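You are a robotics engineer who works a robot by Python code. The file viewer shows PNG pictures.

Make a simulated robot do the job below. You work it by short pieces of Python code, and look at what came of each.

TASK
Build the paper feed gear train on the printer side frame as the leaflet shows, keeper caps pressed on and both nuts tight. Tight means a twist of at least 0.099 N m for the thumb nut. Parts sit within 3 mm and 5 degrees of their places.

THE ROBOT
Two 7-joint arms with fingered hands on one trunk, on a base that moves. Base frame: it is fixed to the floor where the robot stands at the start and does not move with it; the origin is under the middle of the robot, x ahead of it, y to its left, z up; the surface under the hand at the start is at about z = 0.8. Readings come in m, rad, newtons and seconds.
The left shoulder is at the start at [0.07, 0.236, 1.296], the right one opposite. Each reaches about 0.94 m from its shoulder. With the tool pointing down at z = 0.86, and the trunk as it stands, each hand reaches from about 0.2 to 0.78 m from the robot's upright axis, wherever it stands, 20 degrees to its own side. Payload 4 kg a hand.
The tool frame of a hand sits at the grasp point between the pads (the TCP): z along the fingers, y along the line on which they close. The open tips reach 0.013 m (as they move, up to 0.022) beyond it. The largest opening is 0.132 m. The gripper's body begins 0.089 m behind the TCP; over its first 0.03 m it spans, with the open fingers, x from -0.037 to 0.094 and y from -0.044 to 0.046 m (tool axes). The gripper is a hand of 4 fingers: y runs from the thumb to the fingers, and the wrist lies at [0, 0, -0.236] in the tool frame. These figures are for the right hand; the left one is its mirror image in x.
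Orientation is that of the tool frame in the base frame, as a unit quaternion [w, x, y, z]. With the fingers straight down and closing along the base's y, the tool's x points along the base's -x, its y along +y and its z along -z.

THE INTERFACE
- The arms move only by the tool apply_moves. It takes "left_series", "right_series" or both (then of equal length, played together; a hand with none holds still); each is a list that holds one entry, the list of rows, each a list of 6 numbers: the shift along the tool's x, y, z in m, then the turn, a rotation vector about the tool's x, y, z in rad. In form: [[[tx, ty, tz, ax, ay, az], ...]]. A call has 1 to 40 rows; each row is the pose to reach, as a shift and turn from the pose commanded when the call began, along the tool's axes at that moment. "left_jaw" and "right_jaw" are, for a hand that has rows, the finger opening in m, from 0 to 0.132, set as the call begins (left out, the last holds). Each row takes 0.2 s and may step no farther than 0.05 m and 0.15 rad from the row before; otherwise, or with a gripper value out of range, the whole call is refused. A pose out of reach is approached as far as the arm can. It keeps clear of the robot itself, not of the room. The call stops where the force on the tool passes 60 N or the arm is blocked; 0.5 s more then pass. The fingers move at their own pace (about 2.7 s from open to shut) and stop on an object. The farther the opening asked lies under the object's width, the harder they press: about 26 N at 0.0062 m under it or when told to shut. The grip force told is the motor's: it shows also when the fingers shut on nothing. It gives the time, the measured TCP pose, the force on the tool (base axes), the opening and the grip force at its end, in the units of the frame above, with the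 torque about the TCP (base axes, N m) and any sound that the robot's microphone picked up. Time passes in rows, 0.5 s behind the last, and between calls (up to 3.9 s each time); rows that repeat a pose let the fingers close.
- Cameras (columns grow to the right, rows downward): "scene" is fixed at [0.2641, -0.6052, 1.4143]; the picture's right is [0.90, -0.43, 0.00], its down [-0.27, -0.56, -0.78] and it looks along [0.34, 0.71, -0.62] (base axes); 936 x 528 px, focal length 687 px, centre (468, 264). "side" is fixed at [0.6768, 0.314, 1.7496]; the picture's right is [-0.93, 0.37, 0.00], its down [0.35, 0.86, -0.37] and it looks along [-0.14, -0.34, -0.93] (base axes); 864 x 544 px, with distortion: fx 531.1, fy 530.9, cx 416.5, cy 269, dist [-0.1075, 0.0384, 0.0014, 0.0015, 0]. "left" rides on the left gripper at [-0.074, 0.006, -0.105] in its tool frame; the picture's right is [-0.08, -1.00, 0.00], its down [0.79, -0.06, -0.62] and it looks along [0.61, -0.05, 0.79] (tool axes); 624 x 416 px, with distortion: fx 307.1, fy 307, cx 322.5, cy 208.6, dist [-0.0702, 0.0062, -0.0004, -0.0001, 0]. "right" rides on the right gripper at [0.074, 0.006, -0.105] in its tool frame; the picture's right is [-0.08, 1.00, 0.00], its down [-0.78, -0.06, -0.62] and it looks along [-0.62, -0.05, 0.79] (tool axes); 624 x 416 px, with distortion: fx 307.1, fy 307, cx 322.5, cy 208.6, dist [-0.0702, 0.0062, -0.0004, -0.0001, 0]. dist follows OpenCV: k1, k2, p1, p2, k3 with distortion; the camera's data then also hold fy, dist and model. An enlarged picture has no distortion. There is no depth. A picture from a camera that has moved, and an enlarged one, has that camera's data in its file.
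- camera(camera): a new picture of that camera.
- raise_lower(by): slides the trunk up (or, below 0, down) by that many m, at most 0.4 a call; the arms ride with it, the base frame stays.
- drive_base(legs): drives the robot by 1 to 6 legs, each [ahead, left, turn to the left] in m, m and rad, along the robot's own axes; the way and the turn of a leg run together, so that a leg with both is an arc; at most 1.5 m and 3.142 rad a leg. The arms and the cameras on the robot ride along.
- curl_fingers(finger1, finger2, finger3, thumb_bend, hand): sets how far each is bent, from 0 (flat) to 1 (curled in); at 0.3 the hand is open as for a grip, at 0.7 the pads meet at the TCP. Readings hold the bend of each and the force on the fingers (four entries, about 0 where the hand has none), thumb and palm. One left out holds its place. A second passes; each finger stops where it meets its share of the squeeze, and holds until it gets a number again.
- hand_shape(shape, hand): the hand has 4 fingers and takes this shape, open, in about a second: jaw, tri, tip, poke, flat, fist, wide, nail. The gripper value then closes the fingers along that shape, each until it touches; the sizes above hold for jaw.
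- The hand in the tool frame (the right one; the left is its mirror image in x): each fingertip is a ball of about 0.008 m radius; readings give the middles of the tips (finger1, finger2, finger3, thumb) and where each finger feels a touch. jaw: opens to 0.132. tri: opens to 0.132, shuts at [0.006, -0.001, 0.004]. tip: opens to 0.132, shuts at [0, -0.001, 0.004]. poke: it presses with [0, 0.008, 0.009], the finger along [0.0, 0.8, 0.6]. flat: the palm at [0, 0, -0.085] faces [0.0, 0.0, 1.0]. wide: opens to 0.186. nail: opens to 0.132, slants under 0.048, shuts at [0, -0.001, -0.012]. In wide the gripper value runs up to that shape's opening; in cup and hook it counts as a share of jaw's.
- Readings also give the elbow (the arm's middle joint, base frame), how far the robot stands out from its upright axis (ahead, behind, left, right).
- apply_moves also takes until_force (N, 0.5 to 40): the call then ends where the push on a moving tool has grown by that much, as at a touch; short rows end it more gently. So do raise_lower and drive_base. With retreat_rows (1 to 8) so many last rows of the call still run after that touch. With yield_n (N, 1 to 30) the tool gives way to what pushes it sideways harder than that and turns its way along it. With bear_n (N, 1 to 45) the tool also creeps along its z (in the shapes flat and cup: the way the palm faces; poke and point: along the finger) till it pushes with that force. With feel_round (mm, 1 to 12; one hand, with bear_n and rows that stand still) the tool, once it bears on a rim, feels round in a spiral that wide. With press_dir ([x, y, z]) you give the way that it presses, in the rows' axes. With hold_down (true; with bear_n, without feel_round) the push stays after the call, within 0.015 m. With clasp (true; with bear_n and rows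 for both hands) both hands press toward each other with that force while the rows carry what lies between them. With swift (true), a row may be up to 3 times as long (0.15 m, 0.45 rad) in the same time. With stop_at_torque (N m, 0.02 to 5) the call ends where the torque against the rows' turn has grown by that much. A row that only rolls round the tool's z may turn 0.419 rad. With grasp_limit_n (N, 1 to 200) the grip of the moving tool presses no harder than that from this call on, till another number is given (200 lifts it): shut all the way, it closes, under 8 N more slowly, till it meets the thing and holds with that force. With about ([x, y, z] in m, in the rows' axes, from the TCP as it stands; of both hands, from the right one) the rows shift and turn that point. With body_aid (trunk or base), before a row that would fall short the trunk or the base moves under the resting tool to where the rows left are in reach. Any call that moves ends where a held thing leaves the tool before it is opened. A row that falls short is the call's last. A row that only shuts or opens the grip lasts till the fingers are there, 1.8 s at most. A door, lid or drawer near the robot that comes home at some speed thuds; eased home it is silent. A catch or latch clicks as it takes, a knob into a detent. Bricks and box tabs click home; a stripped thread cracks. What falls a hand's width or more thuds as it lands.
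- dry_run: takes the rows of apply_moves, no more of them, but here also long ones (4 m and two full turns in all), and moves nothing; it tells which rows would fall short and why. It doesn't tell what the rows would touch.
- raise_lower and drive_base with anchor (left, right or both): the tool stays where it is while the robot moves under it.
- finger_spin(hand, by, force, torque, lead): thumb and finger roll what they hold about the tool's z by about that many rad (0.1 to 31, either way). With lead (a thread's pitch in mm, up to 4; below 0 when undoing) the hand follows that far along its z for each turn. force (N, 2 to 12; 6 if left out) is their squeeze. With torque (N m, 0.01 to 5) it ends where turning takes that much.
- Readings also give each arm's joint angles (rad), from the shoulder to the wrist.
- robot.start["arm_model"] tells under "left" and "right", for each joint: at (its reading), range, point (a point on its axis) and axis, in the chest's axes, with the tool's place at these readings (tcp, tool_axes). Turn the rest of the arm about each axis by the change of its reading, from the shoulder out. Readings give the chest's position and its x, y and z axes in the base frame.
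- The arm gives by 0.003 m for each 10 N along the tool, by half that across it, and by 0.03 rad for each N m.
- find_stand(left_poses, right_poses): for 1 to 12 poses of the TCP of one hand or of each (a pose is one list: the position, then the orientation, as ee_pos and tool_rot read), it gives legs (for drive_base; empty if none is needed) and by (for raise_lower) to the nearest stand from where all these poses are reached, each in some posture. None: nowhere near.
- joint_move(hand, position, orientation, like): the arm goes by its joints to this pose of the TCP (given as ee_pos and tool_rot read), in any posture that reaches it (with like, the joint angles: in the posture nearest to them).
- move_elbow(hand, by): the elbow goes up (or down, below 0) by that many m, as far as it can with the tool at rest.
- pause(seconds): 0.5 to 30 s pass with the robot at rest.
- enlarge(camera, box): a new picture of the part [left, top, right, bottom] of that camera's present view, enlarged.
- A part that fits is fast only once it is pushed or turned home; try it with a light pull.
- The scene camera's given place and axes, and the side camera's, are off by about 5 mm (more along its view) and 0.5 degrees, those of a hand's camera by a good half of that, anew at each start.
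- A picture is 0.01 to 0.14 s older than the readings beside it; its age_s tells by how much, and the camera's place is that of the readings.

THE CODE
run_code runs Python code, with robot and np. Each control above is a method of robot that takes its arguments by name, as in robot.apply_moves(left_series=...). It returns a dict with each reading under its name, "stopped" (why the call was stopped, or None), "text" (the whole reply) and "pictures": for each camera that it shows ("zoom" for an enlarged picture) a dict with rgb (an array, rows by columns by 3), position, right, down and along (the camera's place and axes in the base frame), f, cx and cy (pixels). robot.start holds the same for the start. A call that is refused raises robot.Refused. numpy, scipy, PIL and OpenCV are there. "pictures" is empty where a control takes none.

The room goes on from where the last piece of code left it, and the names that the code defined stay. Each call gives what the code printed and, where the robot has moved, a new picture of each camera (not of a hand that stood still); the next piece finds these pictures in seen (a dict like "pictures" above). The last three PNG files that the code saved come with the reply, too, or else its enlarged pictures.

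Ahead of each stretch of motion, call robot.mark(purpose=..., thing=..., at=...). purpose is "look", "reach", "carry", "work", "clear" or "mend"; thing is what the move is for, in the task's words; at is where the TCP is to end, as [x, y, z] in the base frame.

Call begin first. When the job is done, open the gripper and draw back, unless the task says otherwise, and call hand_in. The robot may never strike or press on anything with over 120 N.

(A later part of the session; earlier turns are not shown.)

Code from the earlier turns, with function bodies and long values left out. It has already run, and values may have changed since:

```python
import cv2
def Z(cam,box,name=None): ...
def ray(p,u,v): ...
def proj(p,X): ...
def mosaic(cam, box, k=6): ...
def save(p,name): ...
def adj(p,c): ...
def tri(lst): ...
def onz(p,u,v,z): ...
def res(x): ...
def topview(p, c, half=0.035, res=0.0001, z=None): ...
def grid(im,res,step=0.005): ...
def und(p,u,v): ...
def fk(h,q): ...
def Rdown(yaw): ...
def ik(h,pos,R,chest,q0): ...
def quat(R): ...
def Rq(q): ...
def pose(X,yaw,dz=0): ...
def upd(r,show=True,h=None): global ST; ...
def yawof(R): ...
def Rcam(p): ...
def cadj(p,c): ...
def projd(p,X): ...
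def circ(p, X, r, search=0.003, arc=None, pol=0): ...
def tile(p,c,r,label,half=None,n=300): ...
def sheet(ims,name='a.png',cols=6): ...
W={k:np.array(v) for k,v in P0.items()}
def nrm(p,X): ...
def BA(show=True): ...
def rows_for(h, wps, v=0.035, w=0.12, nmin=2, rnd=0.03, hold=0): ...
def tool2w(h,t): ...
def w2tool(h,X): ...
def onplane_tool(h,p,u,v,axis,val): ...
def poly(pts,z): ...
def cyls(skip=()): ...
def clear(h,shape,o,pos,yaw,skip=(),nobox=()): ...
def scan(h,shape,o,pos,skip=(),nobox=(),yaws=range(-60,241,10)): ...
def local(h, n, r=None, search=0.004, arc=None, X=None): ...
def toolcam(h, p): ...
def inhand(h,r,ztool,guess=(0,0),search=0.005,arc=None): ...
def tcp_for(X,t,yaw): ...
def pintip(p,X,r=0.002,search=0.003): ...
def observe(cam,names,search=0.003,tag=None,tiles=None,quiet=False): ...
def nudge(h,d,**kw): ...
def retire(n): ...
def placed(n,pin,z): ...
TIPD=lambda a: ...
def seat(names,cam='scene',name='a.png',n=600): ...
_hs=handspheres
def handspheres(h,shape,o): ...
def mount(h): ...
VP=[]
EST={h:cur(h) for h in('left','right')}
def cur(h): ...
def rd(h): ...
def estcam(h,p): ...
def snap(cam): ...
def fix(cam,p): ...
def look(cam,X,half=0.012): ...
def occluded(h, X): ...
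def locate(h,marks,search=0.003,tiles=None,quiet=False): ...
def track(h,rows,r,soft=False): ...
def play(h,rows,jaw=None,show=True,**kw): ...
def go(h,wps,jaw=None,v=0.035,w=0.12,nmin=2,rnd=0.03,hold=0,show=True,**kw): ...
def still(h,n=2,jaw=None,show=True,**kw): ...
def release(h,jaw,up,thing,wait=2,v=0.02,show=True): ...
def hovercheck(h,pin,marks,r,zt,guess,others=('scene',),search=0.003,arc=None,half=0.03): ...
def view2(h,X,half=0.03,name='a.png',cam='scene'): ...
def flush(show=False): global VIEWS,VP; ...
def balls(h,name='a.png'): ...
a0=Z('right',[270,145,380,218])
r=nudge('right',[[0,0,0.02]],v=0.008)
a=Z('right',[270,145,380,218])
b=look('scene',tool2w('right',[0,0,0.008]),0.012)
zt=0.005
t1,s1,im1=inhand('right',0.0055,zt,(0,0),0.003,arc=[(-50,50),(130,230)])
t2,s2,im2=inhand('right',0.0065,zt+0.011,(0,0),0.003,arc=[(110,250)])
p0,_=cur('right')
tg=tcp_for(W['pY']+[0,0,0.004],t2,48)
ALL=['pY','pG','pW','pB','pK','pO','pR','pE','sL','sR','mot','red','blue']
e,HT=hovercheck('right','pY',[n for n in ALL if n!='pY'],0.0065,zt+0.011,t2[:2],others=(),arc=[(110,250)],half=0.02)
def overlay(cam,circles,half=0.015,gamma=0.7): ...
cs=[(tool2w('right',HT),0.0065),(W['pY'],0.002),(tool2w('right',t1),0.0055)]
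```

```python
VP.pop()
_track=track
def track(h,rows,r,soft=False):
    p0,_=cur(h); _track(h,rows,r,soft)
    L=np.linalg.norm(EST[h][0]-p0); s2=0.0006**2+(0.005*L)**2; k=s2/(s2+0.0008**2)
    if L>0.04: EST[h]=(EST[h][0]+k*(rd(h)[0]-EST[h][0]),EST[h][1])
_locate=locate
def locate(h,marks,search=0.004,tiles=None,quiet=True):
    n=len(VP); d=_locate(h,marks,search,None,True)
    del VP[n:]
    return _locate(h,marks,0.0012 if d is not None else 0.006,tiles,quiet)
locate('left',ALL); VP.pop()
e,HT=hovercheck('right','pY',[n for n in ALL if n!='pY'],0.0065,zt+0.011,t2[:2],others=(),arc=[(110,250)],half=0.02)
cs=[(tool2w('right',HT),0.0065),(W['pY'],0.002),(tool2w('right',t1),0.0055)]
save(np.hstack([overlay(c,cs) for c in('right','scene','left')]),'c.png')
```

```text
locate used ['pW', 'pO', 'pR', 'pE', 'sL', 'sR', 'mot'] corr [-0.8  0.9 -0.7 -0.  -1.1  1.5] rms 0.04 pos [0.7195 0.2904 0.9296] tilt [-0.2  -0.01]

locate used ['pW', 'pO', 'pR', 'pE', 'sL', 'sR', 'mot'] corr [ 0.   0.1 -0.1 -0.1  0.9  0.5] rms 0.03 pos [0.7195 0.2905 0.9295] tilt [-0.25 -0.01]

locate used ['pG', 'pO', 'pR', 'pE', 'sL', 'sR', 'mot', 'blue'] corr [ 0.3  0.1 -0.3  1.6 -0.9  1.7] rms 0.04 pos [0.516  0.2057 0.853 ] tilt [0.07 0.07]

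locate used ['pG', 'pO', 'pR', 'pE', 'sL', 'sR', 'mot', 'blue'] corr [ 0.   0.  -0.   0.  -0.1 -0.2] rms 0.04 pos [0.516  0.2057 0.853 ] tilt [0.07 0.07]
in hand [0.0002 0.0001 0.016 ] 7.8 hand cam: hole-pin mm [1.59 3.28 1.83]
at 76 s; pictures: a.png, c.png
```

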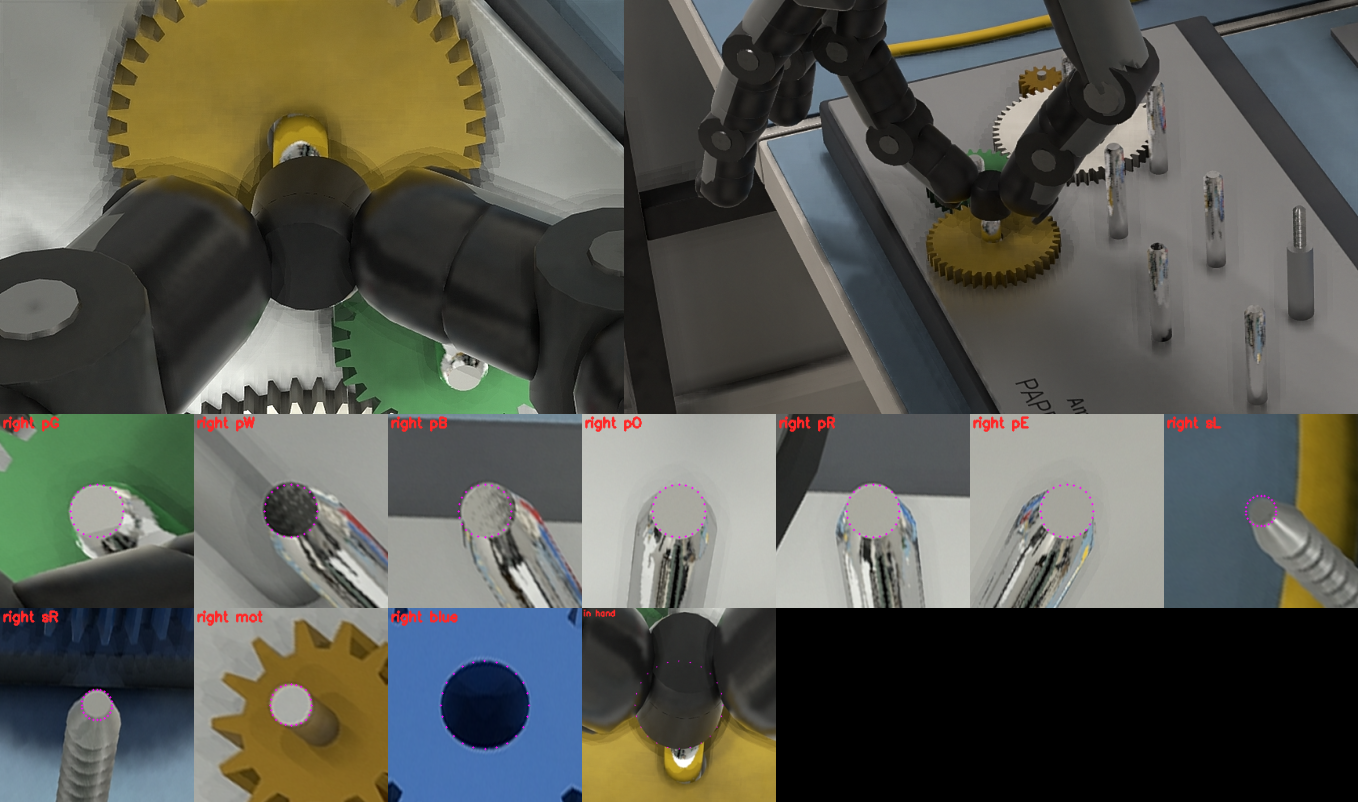

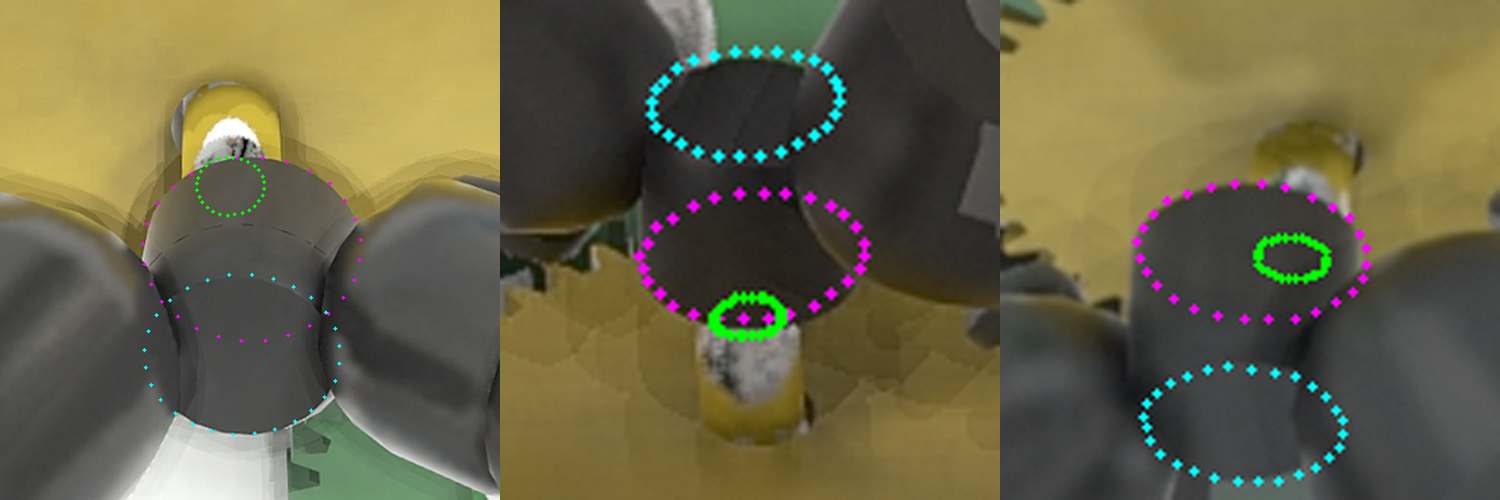

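```python
nudge('right',[[-0.0014,-0.0034,0.0]],v=0.004)
e,HT=hovercheck('right','pY',[n for n in ALL if n!='pY'],0.0065,zt+0.011,t2[:2],others=(),arc=[(110,250)],half=0.02)
cs=[(tool2w('right',HT),0.0065),(W['pY'],0.002),(tool2w('right',t1),0.0055),(W['yellow'],0.003)]
save(np.hstack([overlay(c,cs) for c in('right','scene','left')]),'a.png')
```

```text
!! estimate differs from reading 0.004247801433413243 0.0031282859051288935
right est [0.5146 0.1987 0.8552] rd [0.5146 0.1987 0.8552] yaw 48.2 F [-0.3, 0.1, -0.3] T [0.0, 0.02, -0.02] open 0.0083 ff [0.0, 5.3, 0.0, 0.0, 4.9, 0.0] t 77.6

locate used ['pG', 'pB', 'pO', 'pE', 'sL', 'sR', 'mot', 'blue'] corr [-0.4  1.   0.4  2.6  0.5 -0.2] rms 0.04 pos [0.5142 0.1997 0.8556] tilt [0.02 0.04]

locate used ['pG', 'pB', 'pO', 'pE', 'sL', 'sR', 'mot', 'blue'] corr [ 0.   0.   0.  -0.1  0.2 -0.2] rms 0.03 pos [0.5142 0.1997 0.8556] tilt [0.01 0.03]
in hand [0.0002 0.0001 0.016 ] 7.2 hand cam: hole-pin mm [-0.21 -2.79  4.4 ]
at 78 s; pictures: scene, right, side, a.png
```

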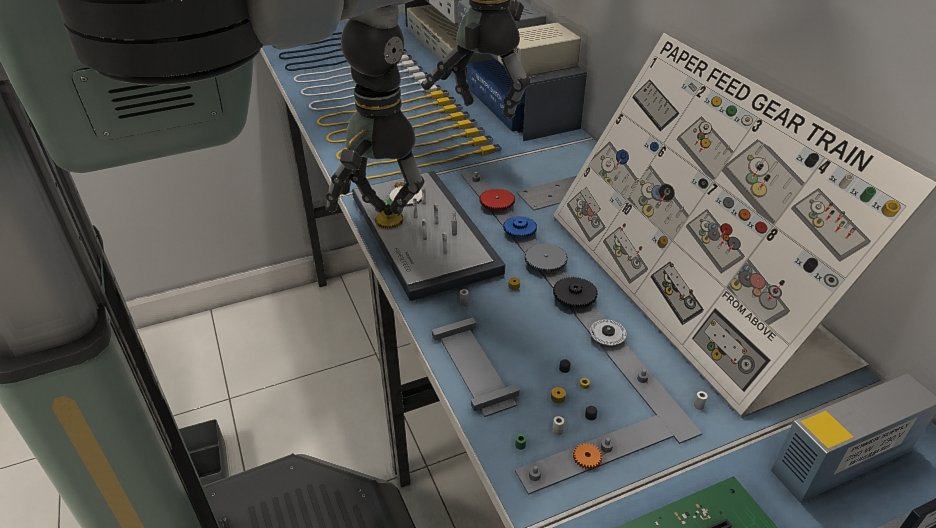

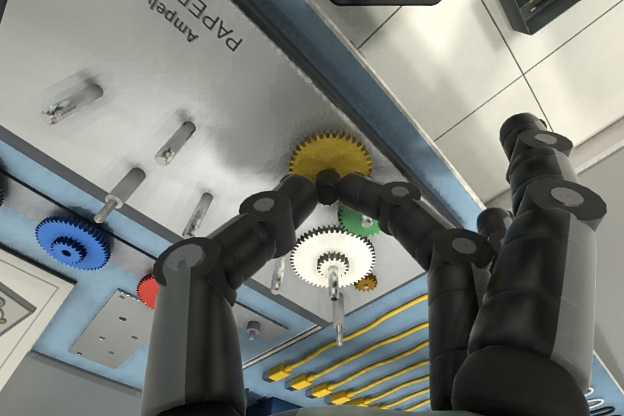

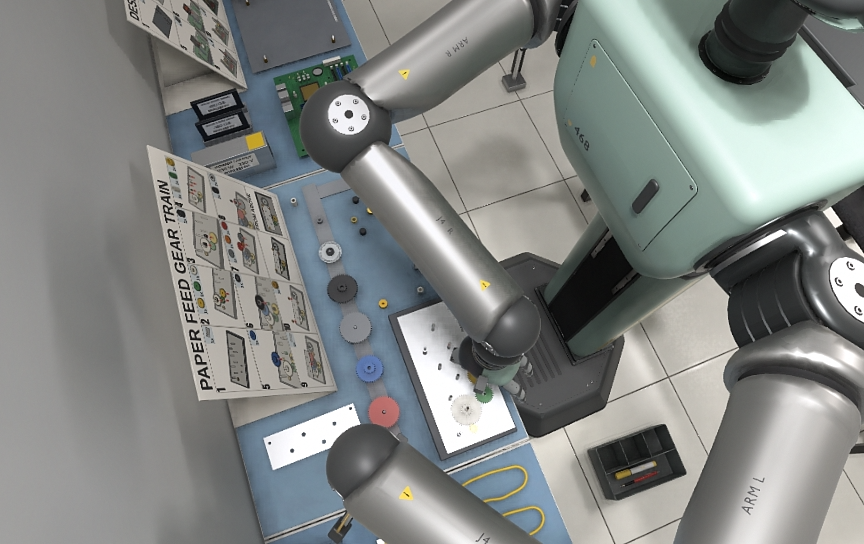

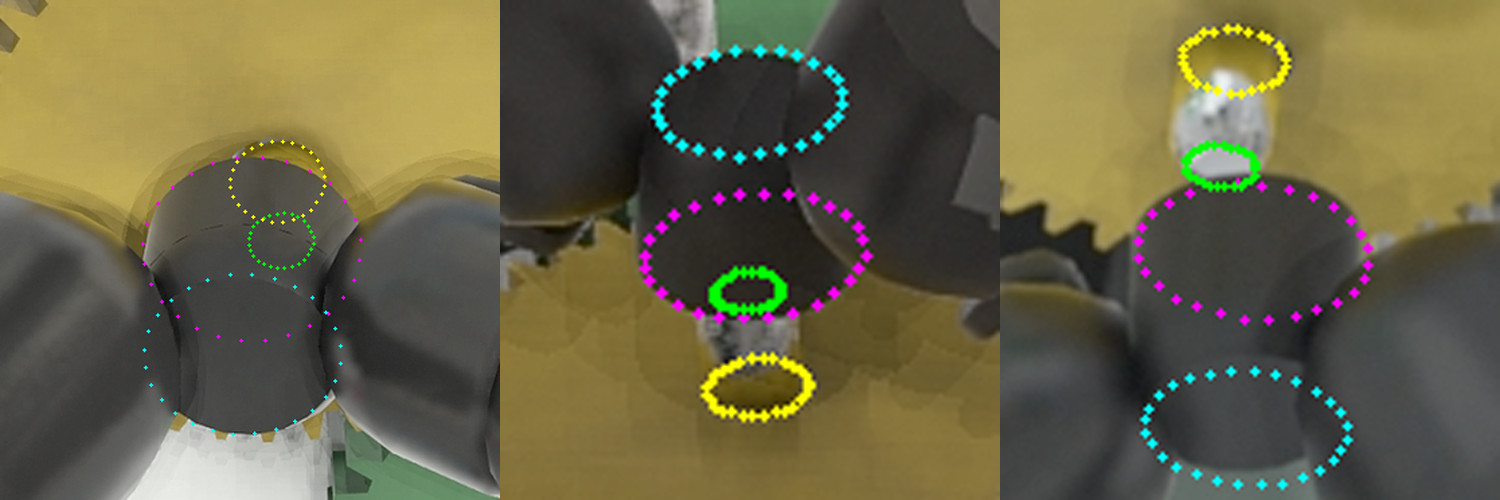

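```python
track=_track
nudge('right',[[0.0003,0.0024,-0.0025]],v=0.002,hold=1)
e,HT=hovercheck('right','pY',[n for n in ALL if n!='pY'],0.0065,zt+0.011,t2[:2],others=(),arc=[(110,250)],half=0.02)
cs=[(tool2w('right',HT),0.0065),(W['pY'],0.002),(tool2w('right',t1),0.0055),(W['yellow'],0.003)]
save(np.hstack([overlay(c,cs) for c in('right','scene','left')]),'a.png')
```

```text
right est [0.5145 0.2021 0.8531] rd [0.5129 0.2012 0.8515] yaw 48.2 F [-0.2, 0.2, 0.4] T [0.03, -0.01, 0.0] open 0.0083 ff [0.1, 5.5, 0.0, 0.0, 5.0, 0.1] t 78.6

locate used ['pG', 'pB', 'pO', 'pE', 'sL', 'sR', 'mot', 'blue'] corr [-1.  -1.  -1.   0.1 -0.4  0.1] rms 0.04 pos [0.5135 0.2011 0.8521] tilt [0.03 0.04]

locate used ['pG', 'pB', 'pO', 'pE', 'sL', 'sR', 'mot', 'blue'] corr [-0.  -0.   0.  -0.   0.   0.2] rms 0.03 pos [0.5135 0.2011 0.8521] tilt [0.03 0.04]
in hand [0.0002 0.0002 0.016 ] 6.8 hand cam: hole-pin mm [-1.01 -1.33  0.89]
at 79 s; pictures: scene, right, side, a.png
```

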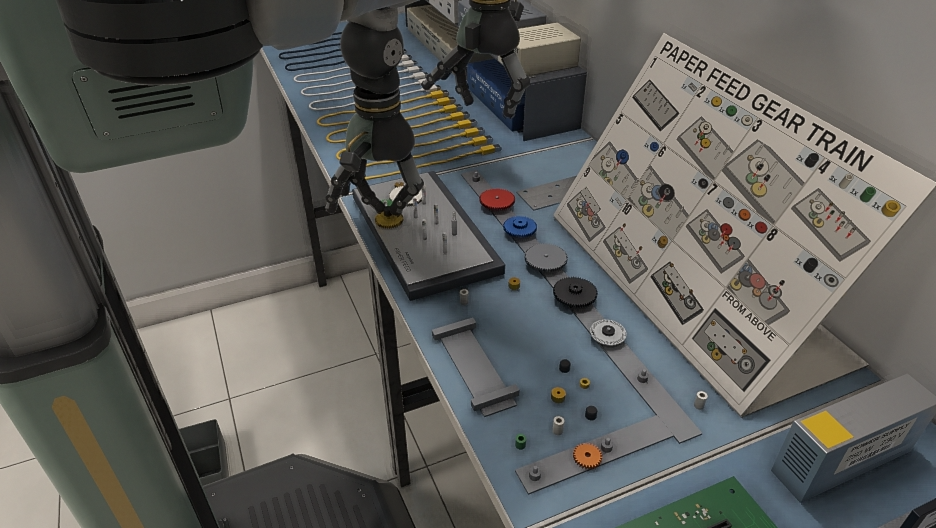

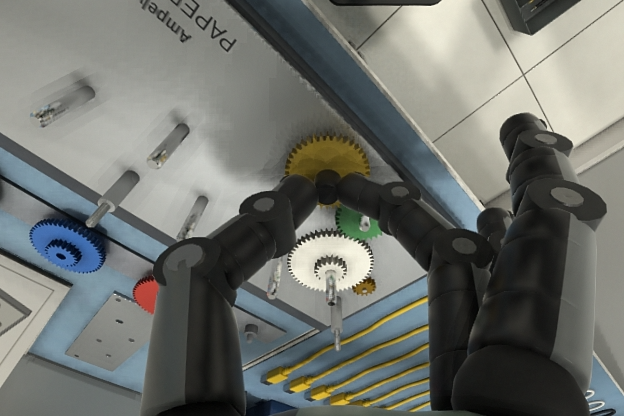

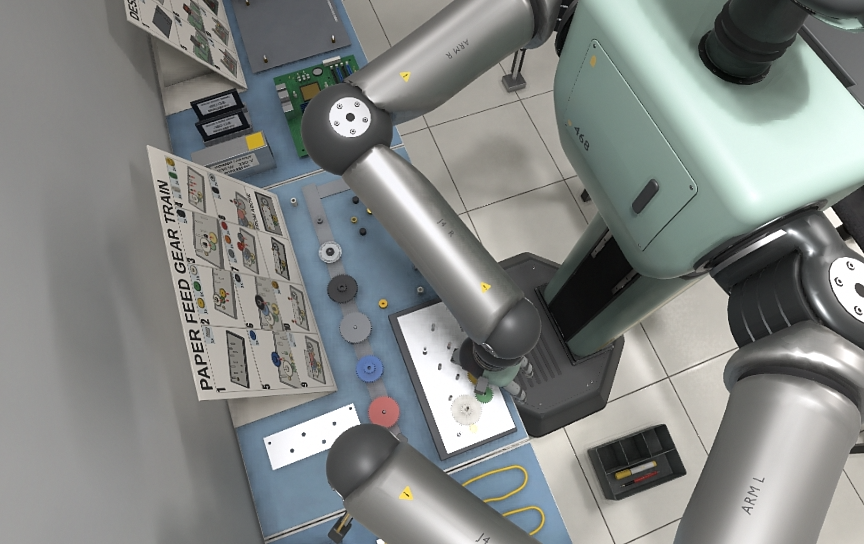

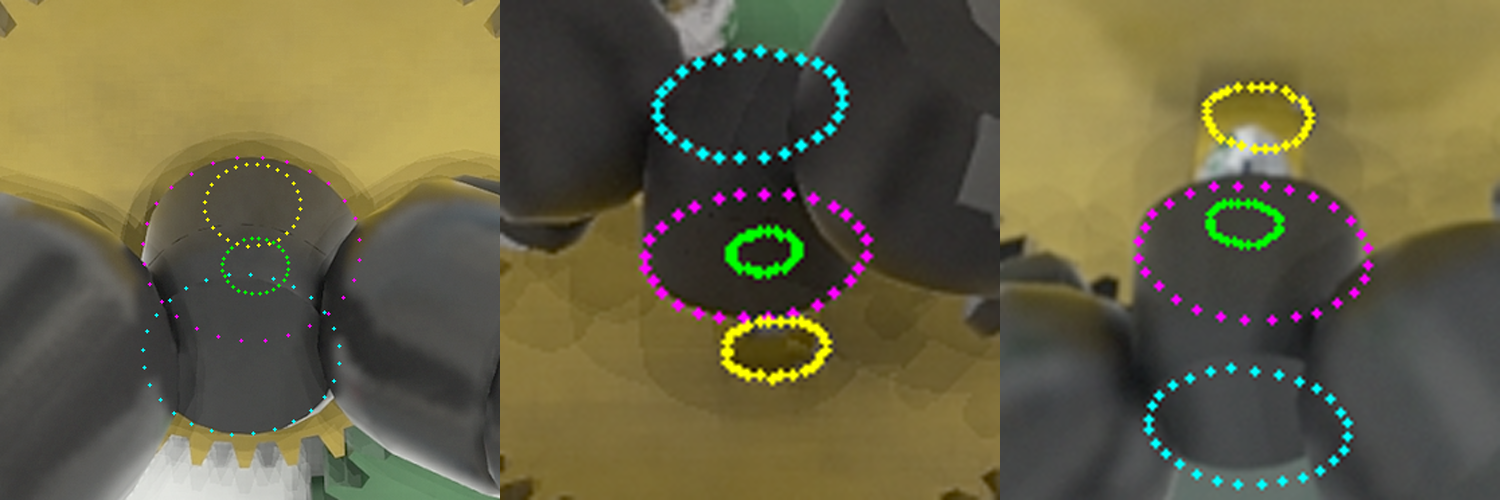

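```python
robot.mark(purpose='work',thing='keeper cap',at=[0.5144,0.2024,0.844])
r=nudge('right',[[0.0008,0.0010,0.0],[0.0008,0.0010,-0.009]],v=0.0015,rnd=0,until_force=4)
def capcheck(h,pin,zt,hgt=0.011,rt=0.0055,rb=0.0065,guess=(0,0),cams_=('right','scene','left')):
    locate(h,[n for n in ALL if n!=pin])
    t1,s1,_=inhand(h,rt,zt,guess,0.003,arc=[(-50,50),(130,230)]); t2,s2,_=inhand(h,rb,zt+hgt,guess,0.003,arc=[(110,250)] if h=='right' else [(-70,70)])
    print('top',t1,round(s1,1),'bottom',t2,round(s2,1),'top-pin',np.round((tool2w(h,t1)-W[pin])*1000,2),'bottom-pin',np.round((tool2w(h,t2)-W[pin])*1000,2))
    cs=[(tool2w(h,t2),rb),(W[pin],0.002),(tool2w(h,t1),rt)]
    save(np.hstack([overlay(c,cs) for c in cams_]),'a.png'); return tool2w(h,t2)-W[pin]
capcheck('right','pY',zt)
```

```text
right est [0.5143 0.2021 0.8463] rd [0.5142 0.2019 0.8463] yaw 48.2 F [-1.6, -0.5, 3.1] T [0.01, -0.01, 0.0] open 0.0086 ff [0.0, 6.5, 0.0, 0.1, 6.3, 0.1] t 81.2
  TEXT: ["stopped in row 9 (right hand): the force on the tool changed by as much as was asked; the commanded pose now lies on the row's line, as far along as the tool got"]

locate used ['pG', 'pB', 'pO', 'pE', 'sL', 'sR', 'mot', 'blue'] corr [ 0.5  0.7 -0.7 -0.2  0.4  0.3] rms 0.04 pos [0.5148 0.2029 0.8456] tilt [0.01 0.03]

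locate used ['pG', 'pB', 'pO', 'pE', 'sL', 'sR', 'mot', 'blue'] corr [ 0.  -0.   0.   0.2  0.1 -0.1] rms 0.03 pos [0.5148 0.2028 0.8456] tilt [0.01 0.04]
top [ 0.0003 -0.0001  0.005 ] 5.4 bottom [0.0003 0.0001 0.016 ] 5.4 top-pin [0.43 0.11 5.41] bottom-pin [ 0.26  0.27 -5.59]
at 81 s; pictures: scene, right, side, a.png
```

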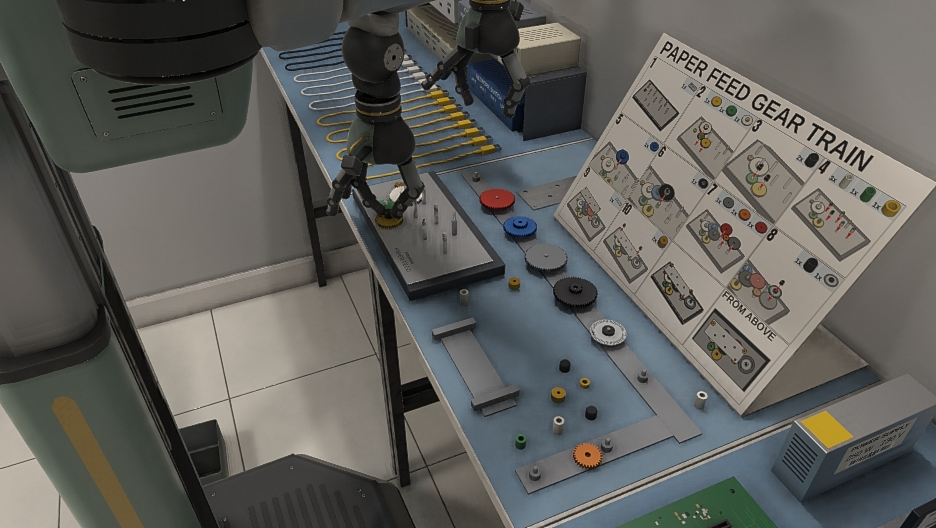

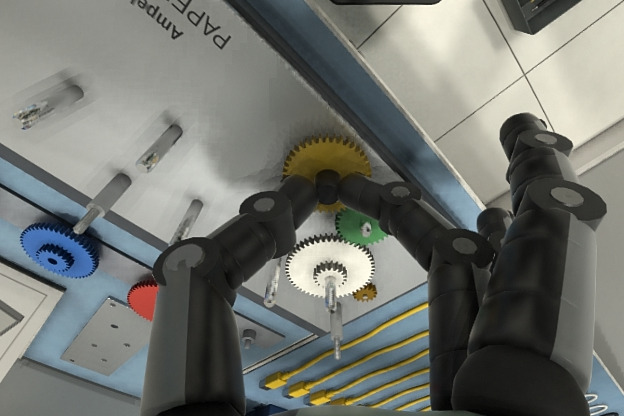

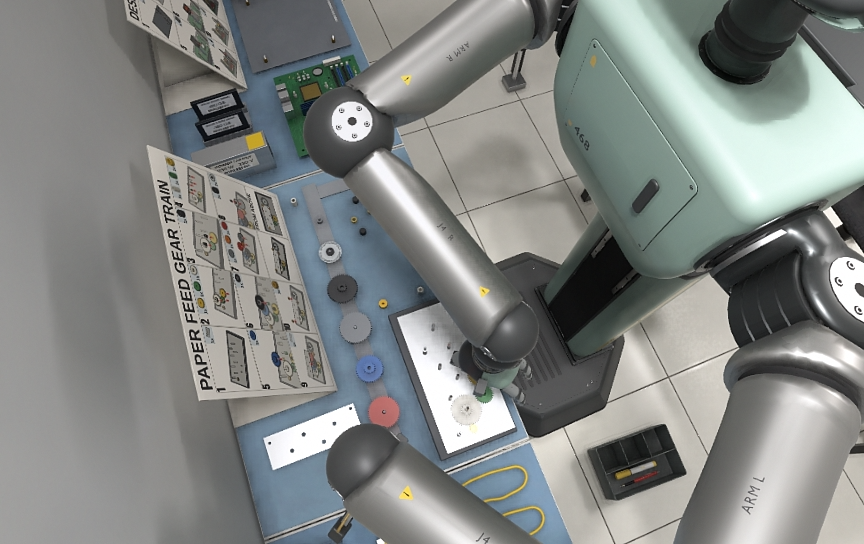

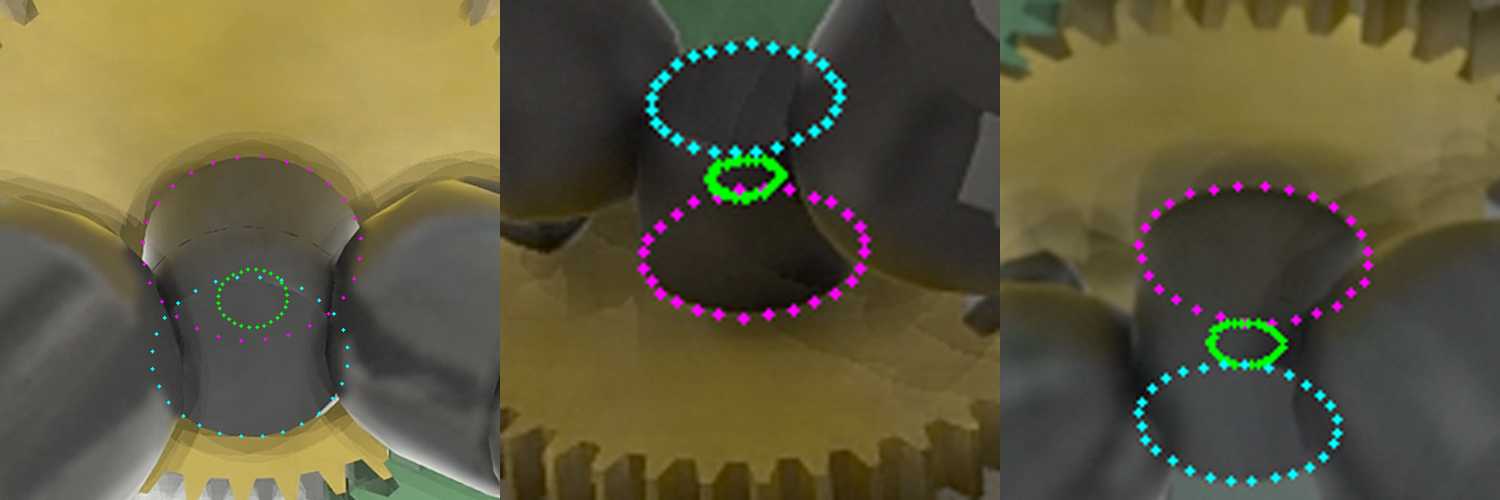

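```python
r=play('right',[[0,0,0.001*k,0,0,0] for k in(0,0.7,1.4,2.1,2.8,3.5,4.2,4.9,5.6)],jaw=0.0,grasp_limit_n=16,until_force=13)
print(r['text'][-600:] if False else '')
capcheck('right','pY',zt)
```

```text
right est [0.5148 0.2028 0.84  ] rd [0.5141 0.2015 0.8426] yaw 48.3 F [0.1, -0.1, 12.6] T [-0.06, -0.08, 0.0] open 0.0081 ff [0.1, 18.0, 0.0, 0.0, 23.1, 0.0] t 83.2
  TEXT: ['heard: snap']


locate used ['pG', 'pO', 'pE', 'mot'] corr [-0.1 -0.4  3.5  1.5 -3.9 -0.6] rms 0.02 pos [0.5147 0.2024 0.8435] tilt [0.23 0.13]

locate used ['pG', 'pB', 'pO', 'pE', 'sL', 'sR', 'mot', 'blue'] corr [-0.  -0.   0.  -0.3  0.4  0.4] rms 0.04 pos [0.5147 0.2024 0.8435] tilt [0.21 0.11]
top [-0.0005 -0.      0.005 ] 5.6 bottom [-0.0003  0.0003  0.016 ] 6.2 top-pin [0.76 0.29 3.32] bottom-pin [ 0.46  0.39 -7.68]
at 83 s; pictures: scene, side, a.png
```

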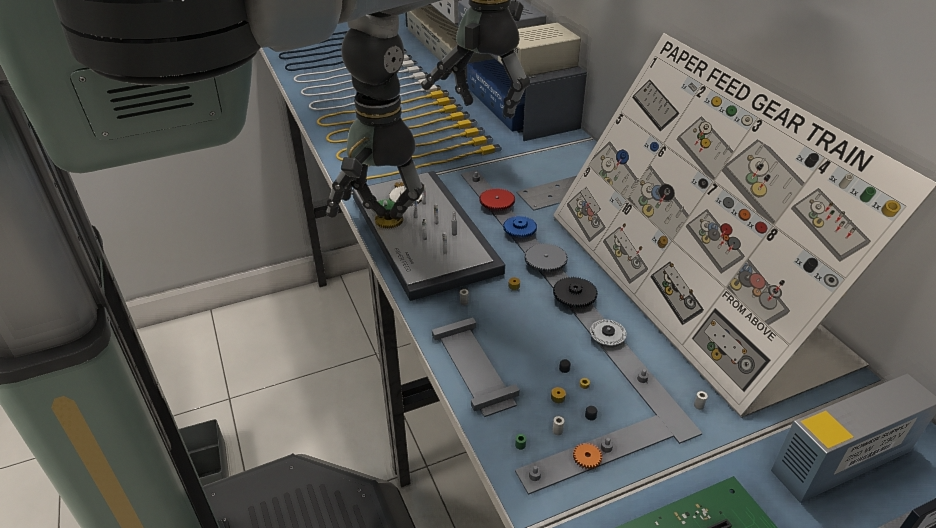

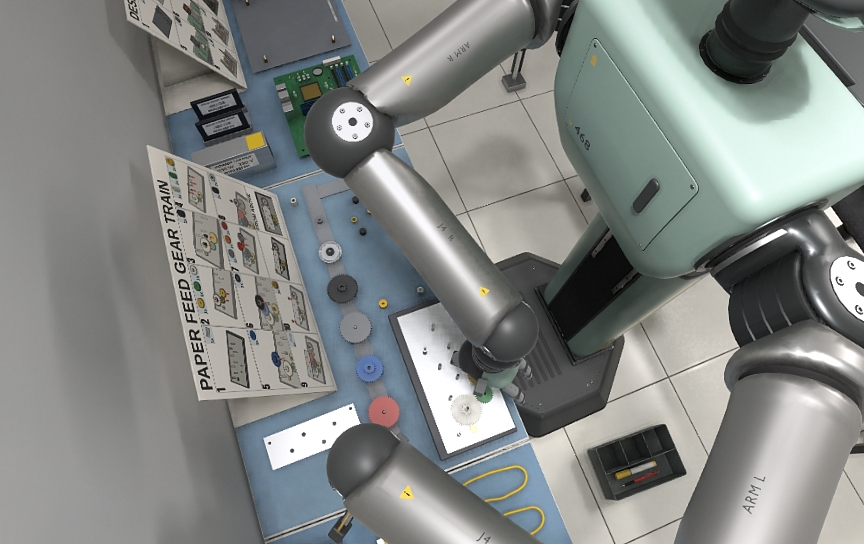

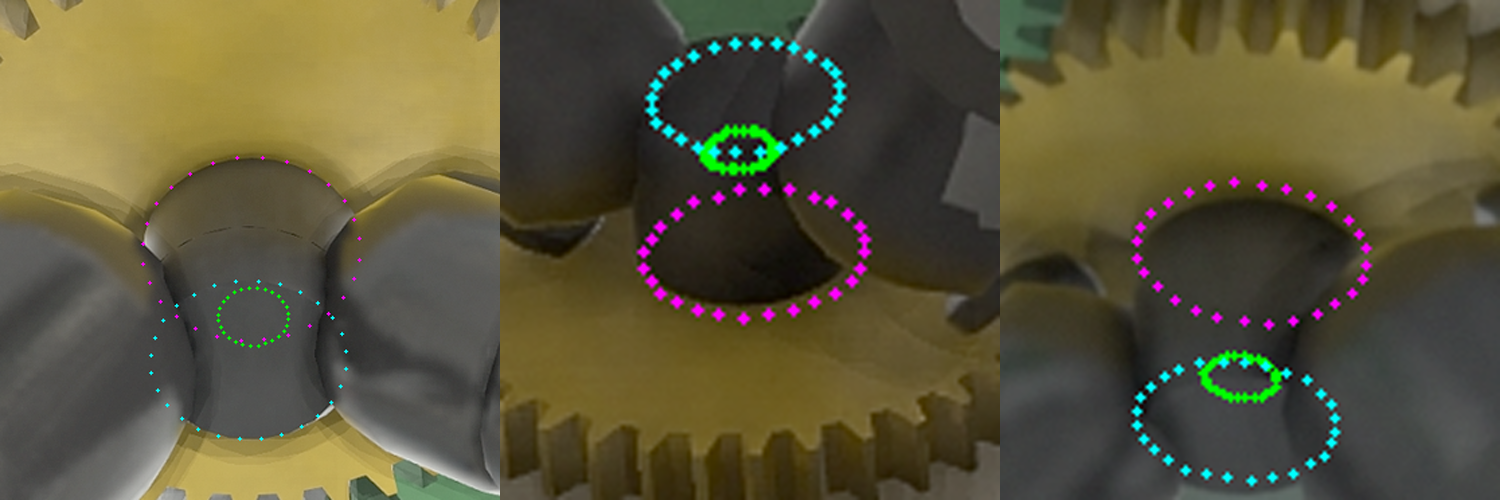

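```python
EST['right']=(EST['right'][0]-[0,0,0.0035],EST['right'][1]); VP.pop()
r=play('right',[[0,0,-z,0,0,0] for z in(0.002,0.004,0.0056,0.0056,0.0056)],grasp_limit_n=8)
```

```text
right est [0.5146 0.2024 0.8456] rd [0.5143 0.2027 0.8443] yaw 48.2 F [-1.6, 0.9, 0.5] T [0.03, -0.01, -0.02] open 0.0081 ff [0.0, 8.6, 0.0, 0.0, 7.1, 0.1] t 84.6
at 85 s; pictures: scene, side
```

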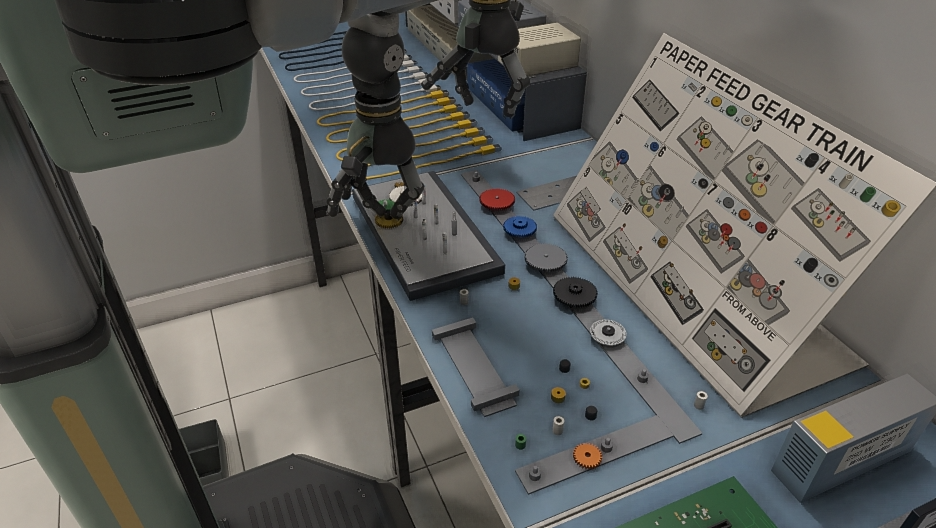

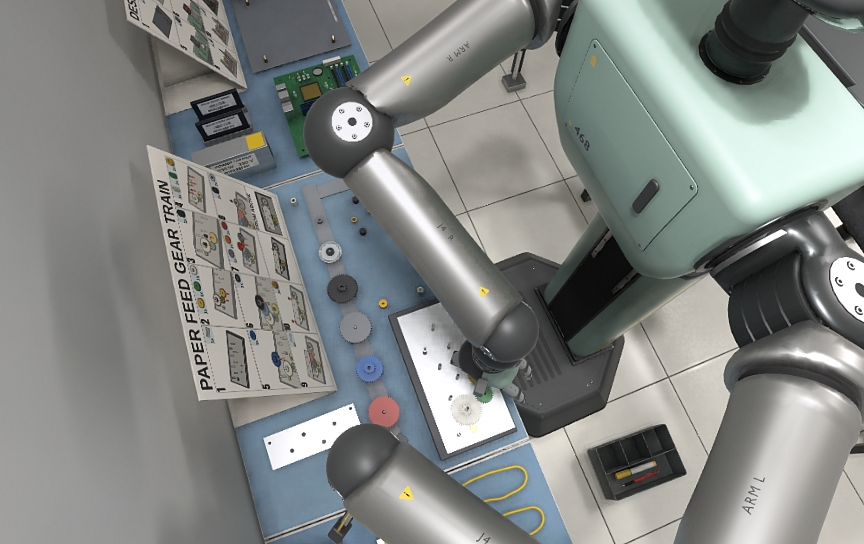

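```python
r=play('right',[[0,0,-z,0,0,0] for z in(0.0008,0.0016,0.0016,0.0016)])
```

```text
right est [0.5146 0.2024 0.8472] rd [0.5144 0.2021 0.8448] yaw 48.2 F [-2.0, 1.3, -1.3] T [0.01, 0.01, 0.0] open 0.0082 ff [0.0, 7.2, 0.0, 0.1, 4.5, 0.0] t 85.5
at 86 s; pictures: scene, side
```

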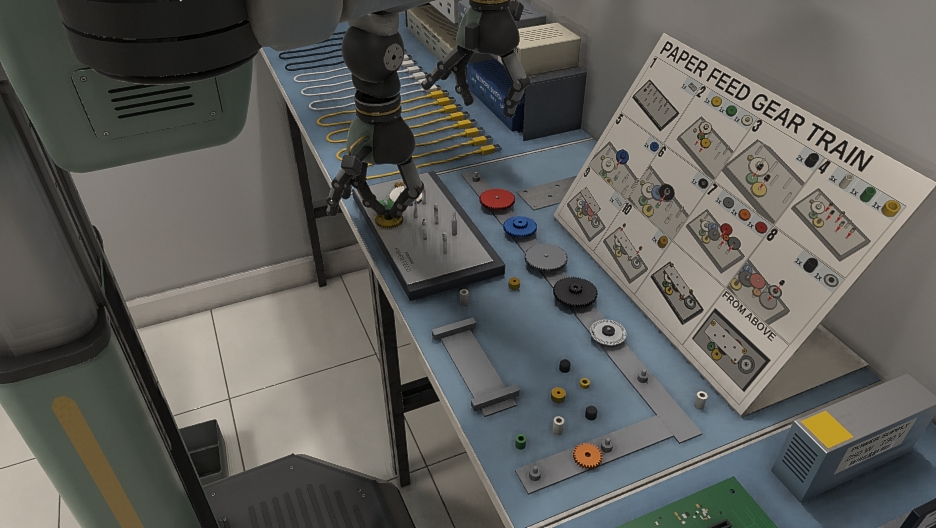

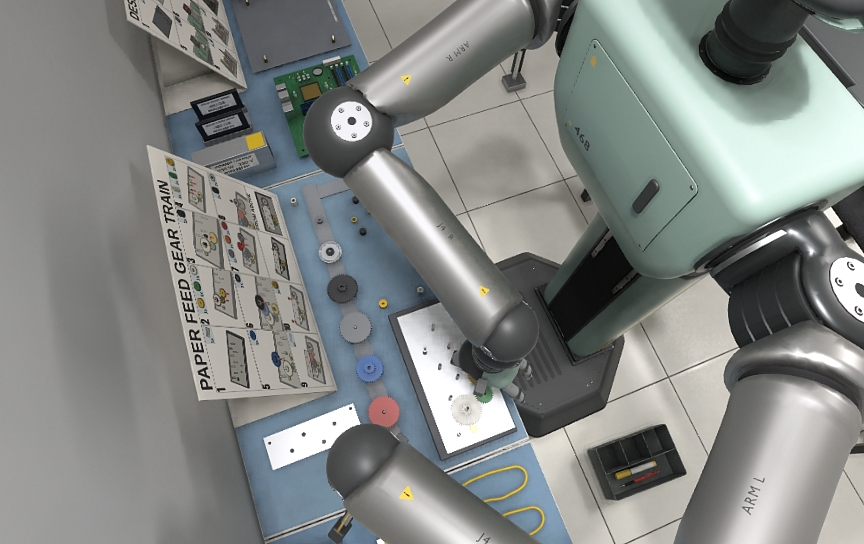

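```python
release('right',0.024,0.045,'keeper cap')
W['cap1']=np.r_[W['pY'][:2],0.8395]
ALL.remove('pY')
TZ=0.7993; STR=['rest','strip1','strip2']
_hs0=_hs
def _hs(h,shape,o,droop=False):
    S=_hs0(h,shape,o,droop); S[:-1,2]+=0.001; return S
for n in ['cap2','cap3']:
    X=W[n]; print(n); scan('right','tip',0.024,[X[0],X[1],0.815],[n],STR,yaws=range(-40,150,5))
for n in ['gs','ys','ws1','ws2','ws3']:
    X=W[n]; print(n); scan('right','tip',0.022,[X[0],X[1],0.815 if n[0]!='w' else 0.819],[n],STR,yaws=range(-40,150,10))
X=W['pG']; scan('right','tip',0.02,[X[0],X[1],0.844],['pG','green'],['fplate','base'],yaws=range(0,130,10))
view2('right',W['cap1'],0.025)
```

```text
right est [0.5146 0.2024 0.8922] rd [0.5146 0.2021 0.8909] yaw 48.2 F [-0.3, -0.3, 0.4] T [0.01, 0.02, 0.01] open 0.0247 ff [0.1, 0.0, 0.0, 0.0, 0.0, 0.0] t 88.4
cap2
right tip -40:7 -35:1cap3 -30:-4cap3 -25:-6cap3 -20:-4cap3 -15:1cap3 -10:4peg2 -5:4 0:-1cap3 5:-5cap3 10:-6cap3 15:-2cap3 20:0rail1 25:-5rail1 30:-7rail1 35:-2rail1 40:0nutB 45:1nutB 50:3nutB 55:-2rail1 60:-7rail1 65:-5rail1 70:-4gs 75:-6gs 80:-3gs 85:-1ws2 90:-2ws2 95:-2ws2 100:-1ws2 105:-6gs 110:-5gs 115:0gs 120:2orange 125:1orange 130:1orange 135:3orange 140:6 145:6
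cap3
right tip -40:-5enc -35:1black -30:1black -25:1black -20:1black -15:1black -10:0ys -5:-1ys 0:-2ys 5:-3ys 10:-3ys 15:-3ys 20:-3ys 25:-2ys 30:-1ys 35:-0ys 40:1ys 45:3ys 50:5 55:7 60:9 65:10 70:4rail1 75:-3rail1 80:-8rail1 85:-7rail1 90:0rail1 95:7 100:8 105:1rail1 110:-6rail1 115:-8rail1 120:-4rail1 125:-3ws2 130:-3ws2 135:1ws2 140:4 145:1cap2
gs
right tip -40:-8nutB -30:4rail1 -20:5 -10:-0rail1 0:0rail1 10:4 20:5 30:2rail1 40:1rail1 50:12 60:11 70:8 80:6 90:5 100:6 110:9 120:12 130:16 140:20
ys
right tip -40:-9enc -30:-8enc -20:-8enc -10:-0cap3 0:-3cap3 10:-4cap3 20:-4cap3 30:-2cap3 40:1cap3 50:0rail1 60:-8rail1 70:3rail1 80:1nutB 90:-8rail1 100:-3ws2 110:-8ws2 120:3nutB 130:-2orange 140:-9ws2
ws1
right tip -40:-9base -30:-9base -20:-9base -10:-9base 0:-9base 10:-9pE 20:-9base 30:-9base 40:-9base 50:-9base 60:-9base 70:-7base 80:-1base 90:5 100:4 110:-5rail2 120:0rail2 130:2base 140:-2rail2
ws2
right tip -40:0ys -30:4ys -20:-3cap3 -10:3orange 0:2orange 10:-2rail1 20:-6rail1 30:-3rail1 40:-1rail1 50:-6rail1 60:-5rail1 70:5 80:7 90:6 100:7 110:8 120:9 130:7 140:5
ws3
right tip -40:-39leaflet -30:-28leaflet -20:-16leaflet -10:-5leaflet 0:7 10:-0peg1 20:1peg1 30:10 40:1peg1 50:-1peg1 60:6 70:5 80:4 90:4 100:4 110:5 120:7 130:9 140:11
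right tip 0:-1cap1 10:1cap1 20:2yellow 30:2yellow 40:3yellow 50:4white 60:2white 70:2white 80:2white 90:2white 100:2white 110:2white 120:2white
at 88 s; pictures: scene, right, side, a.png
```

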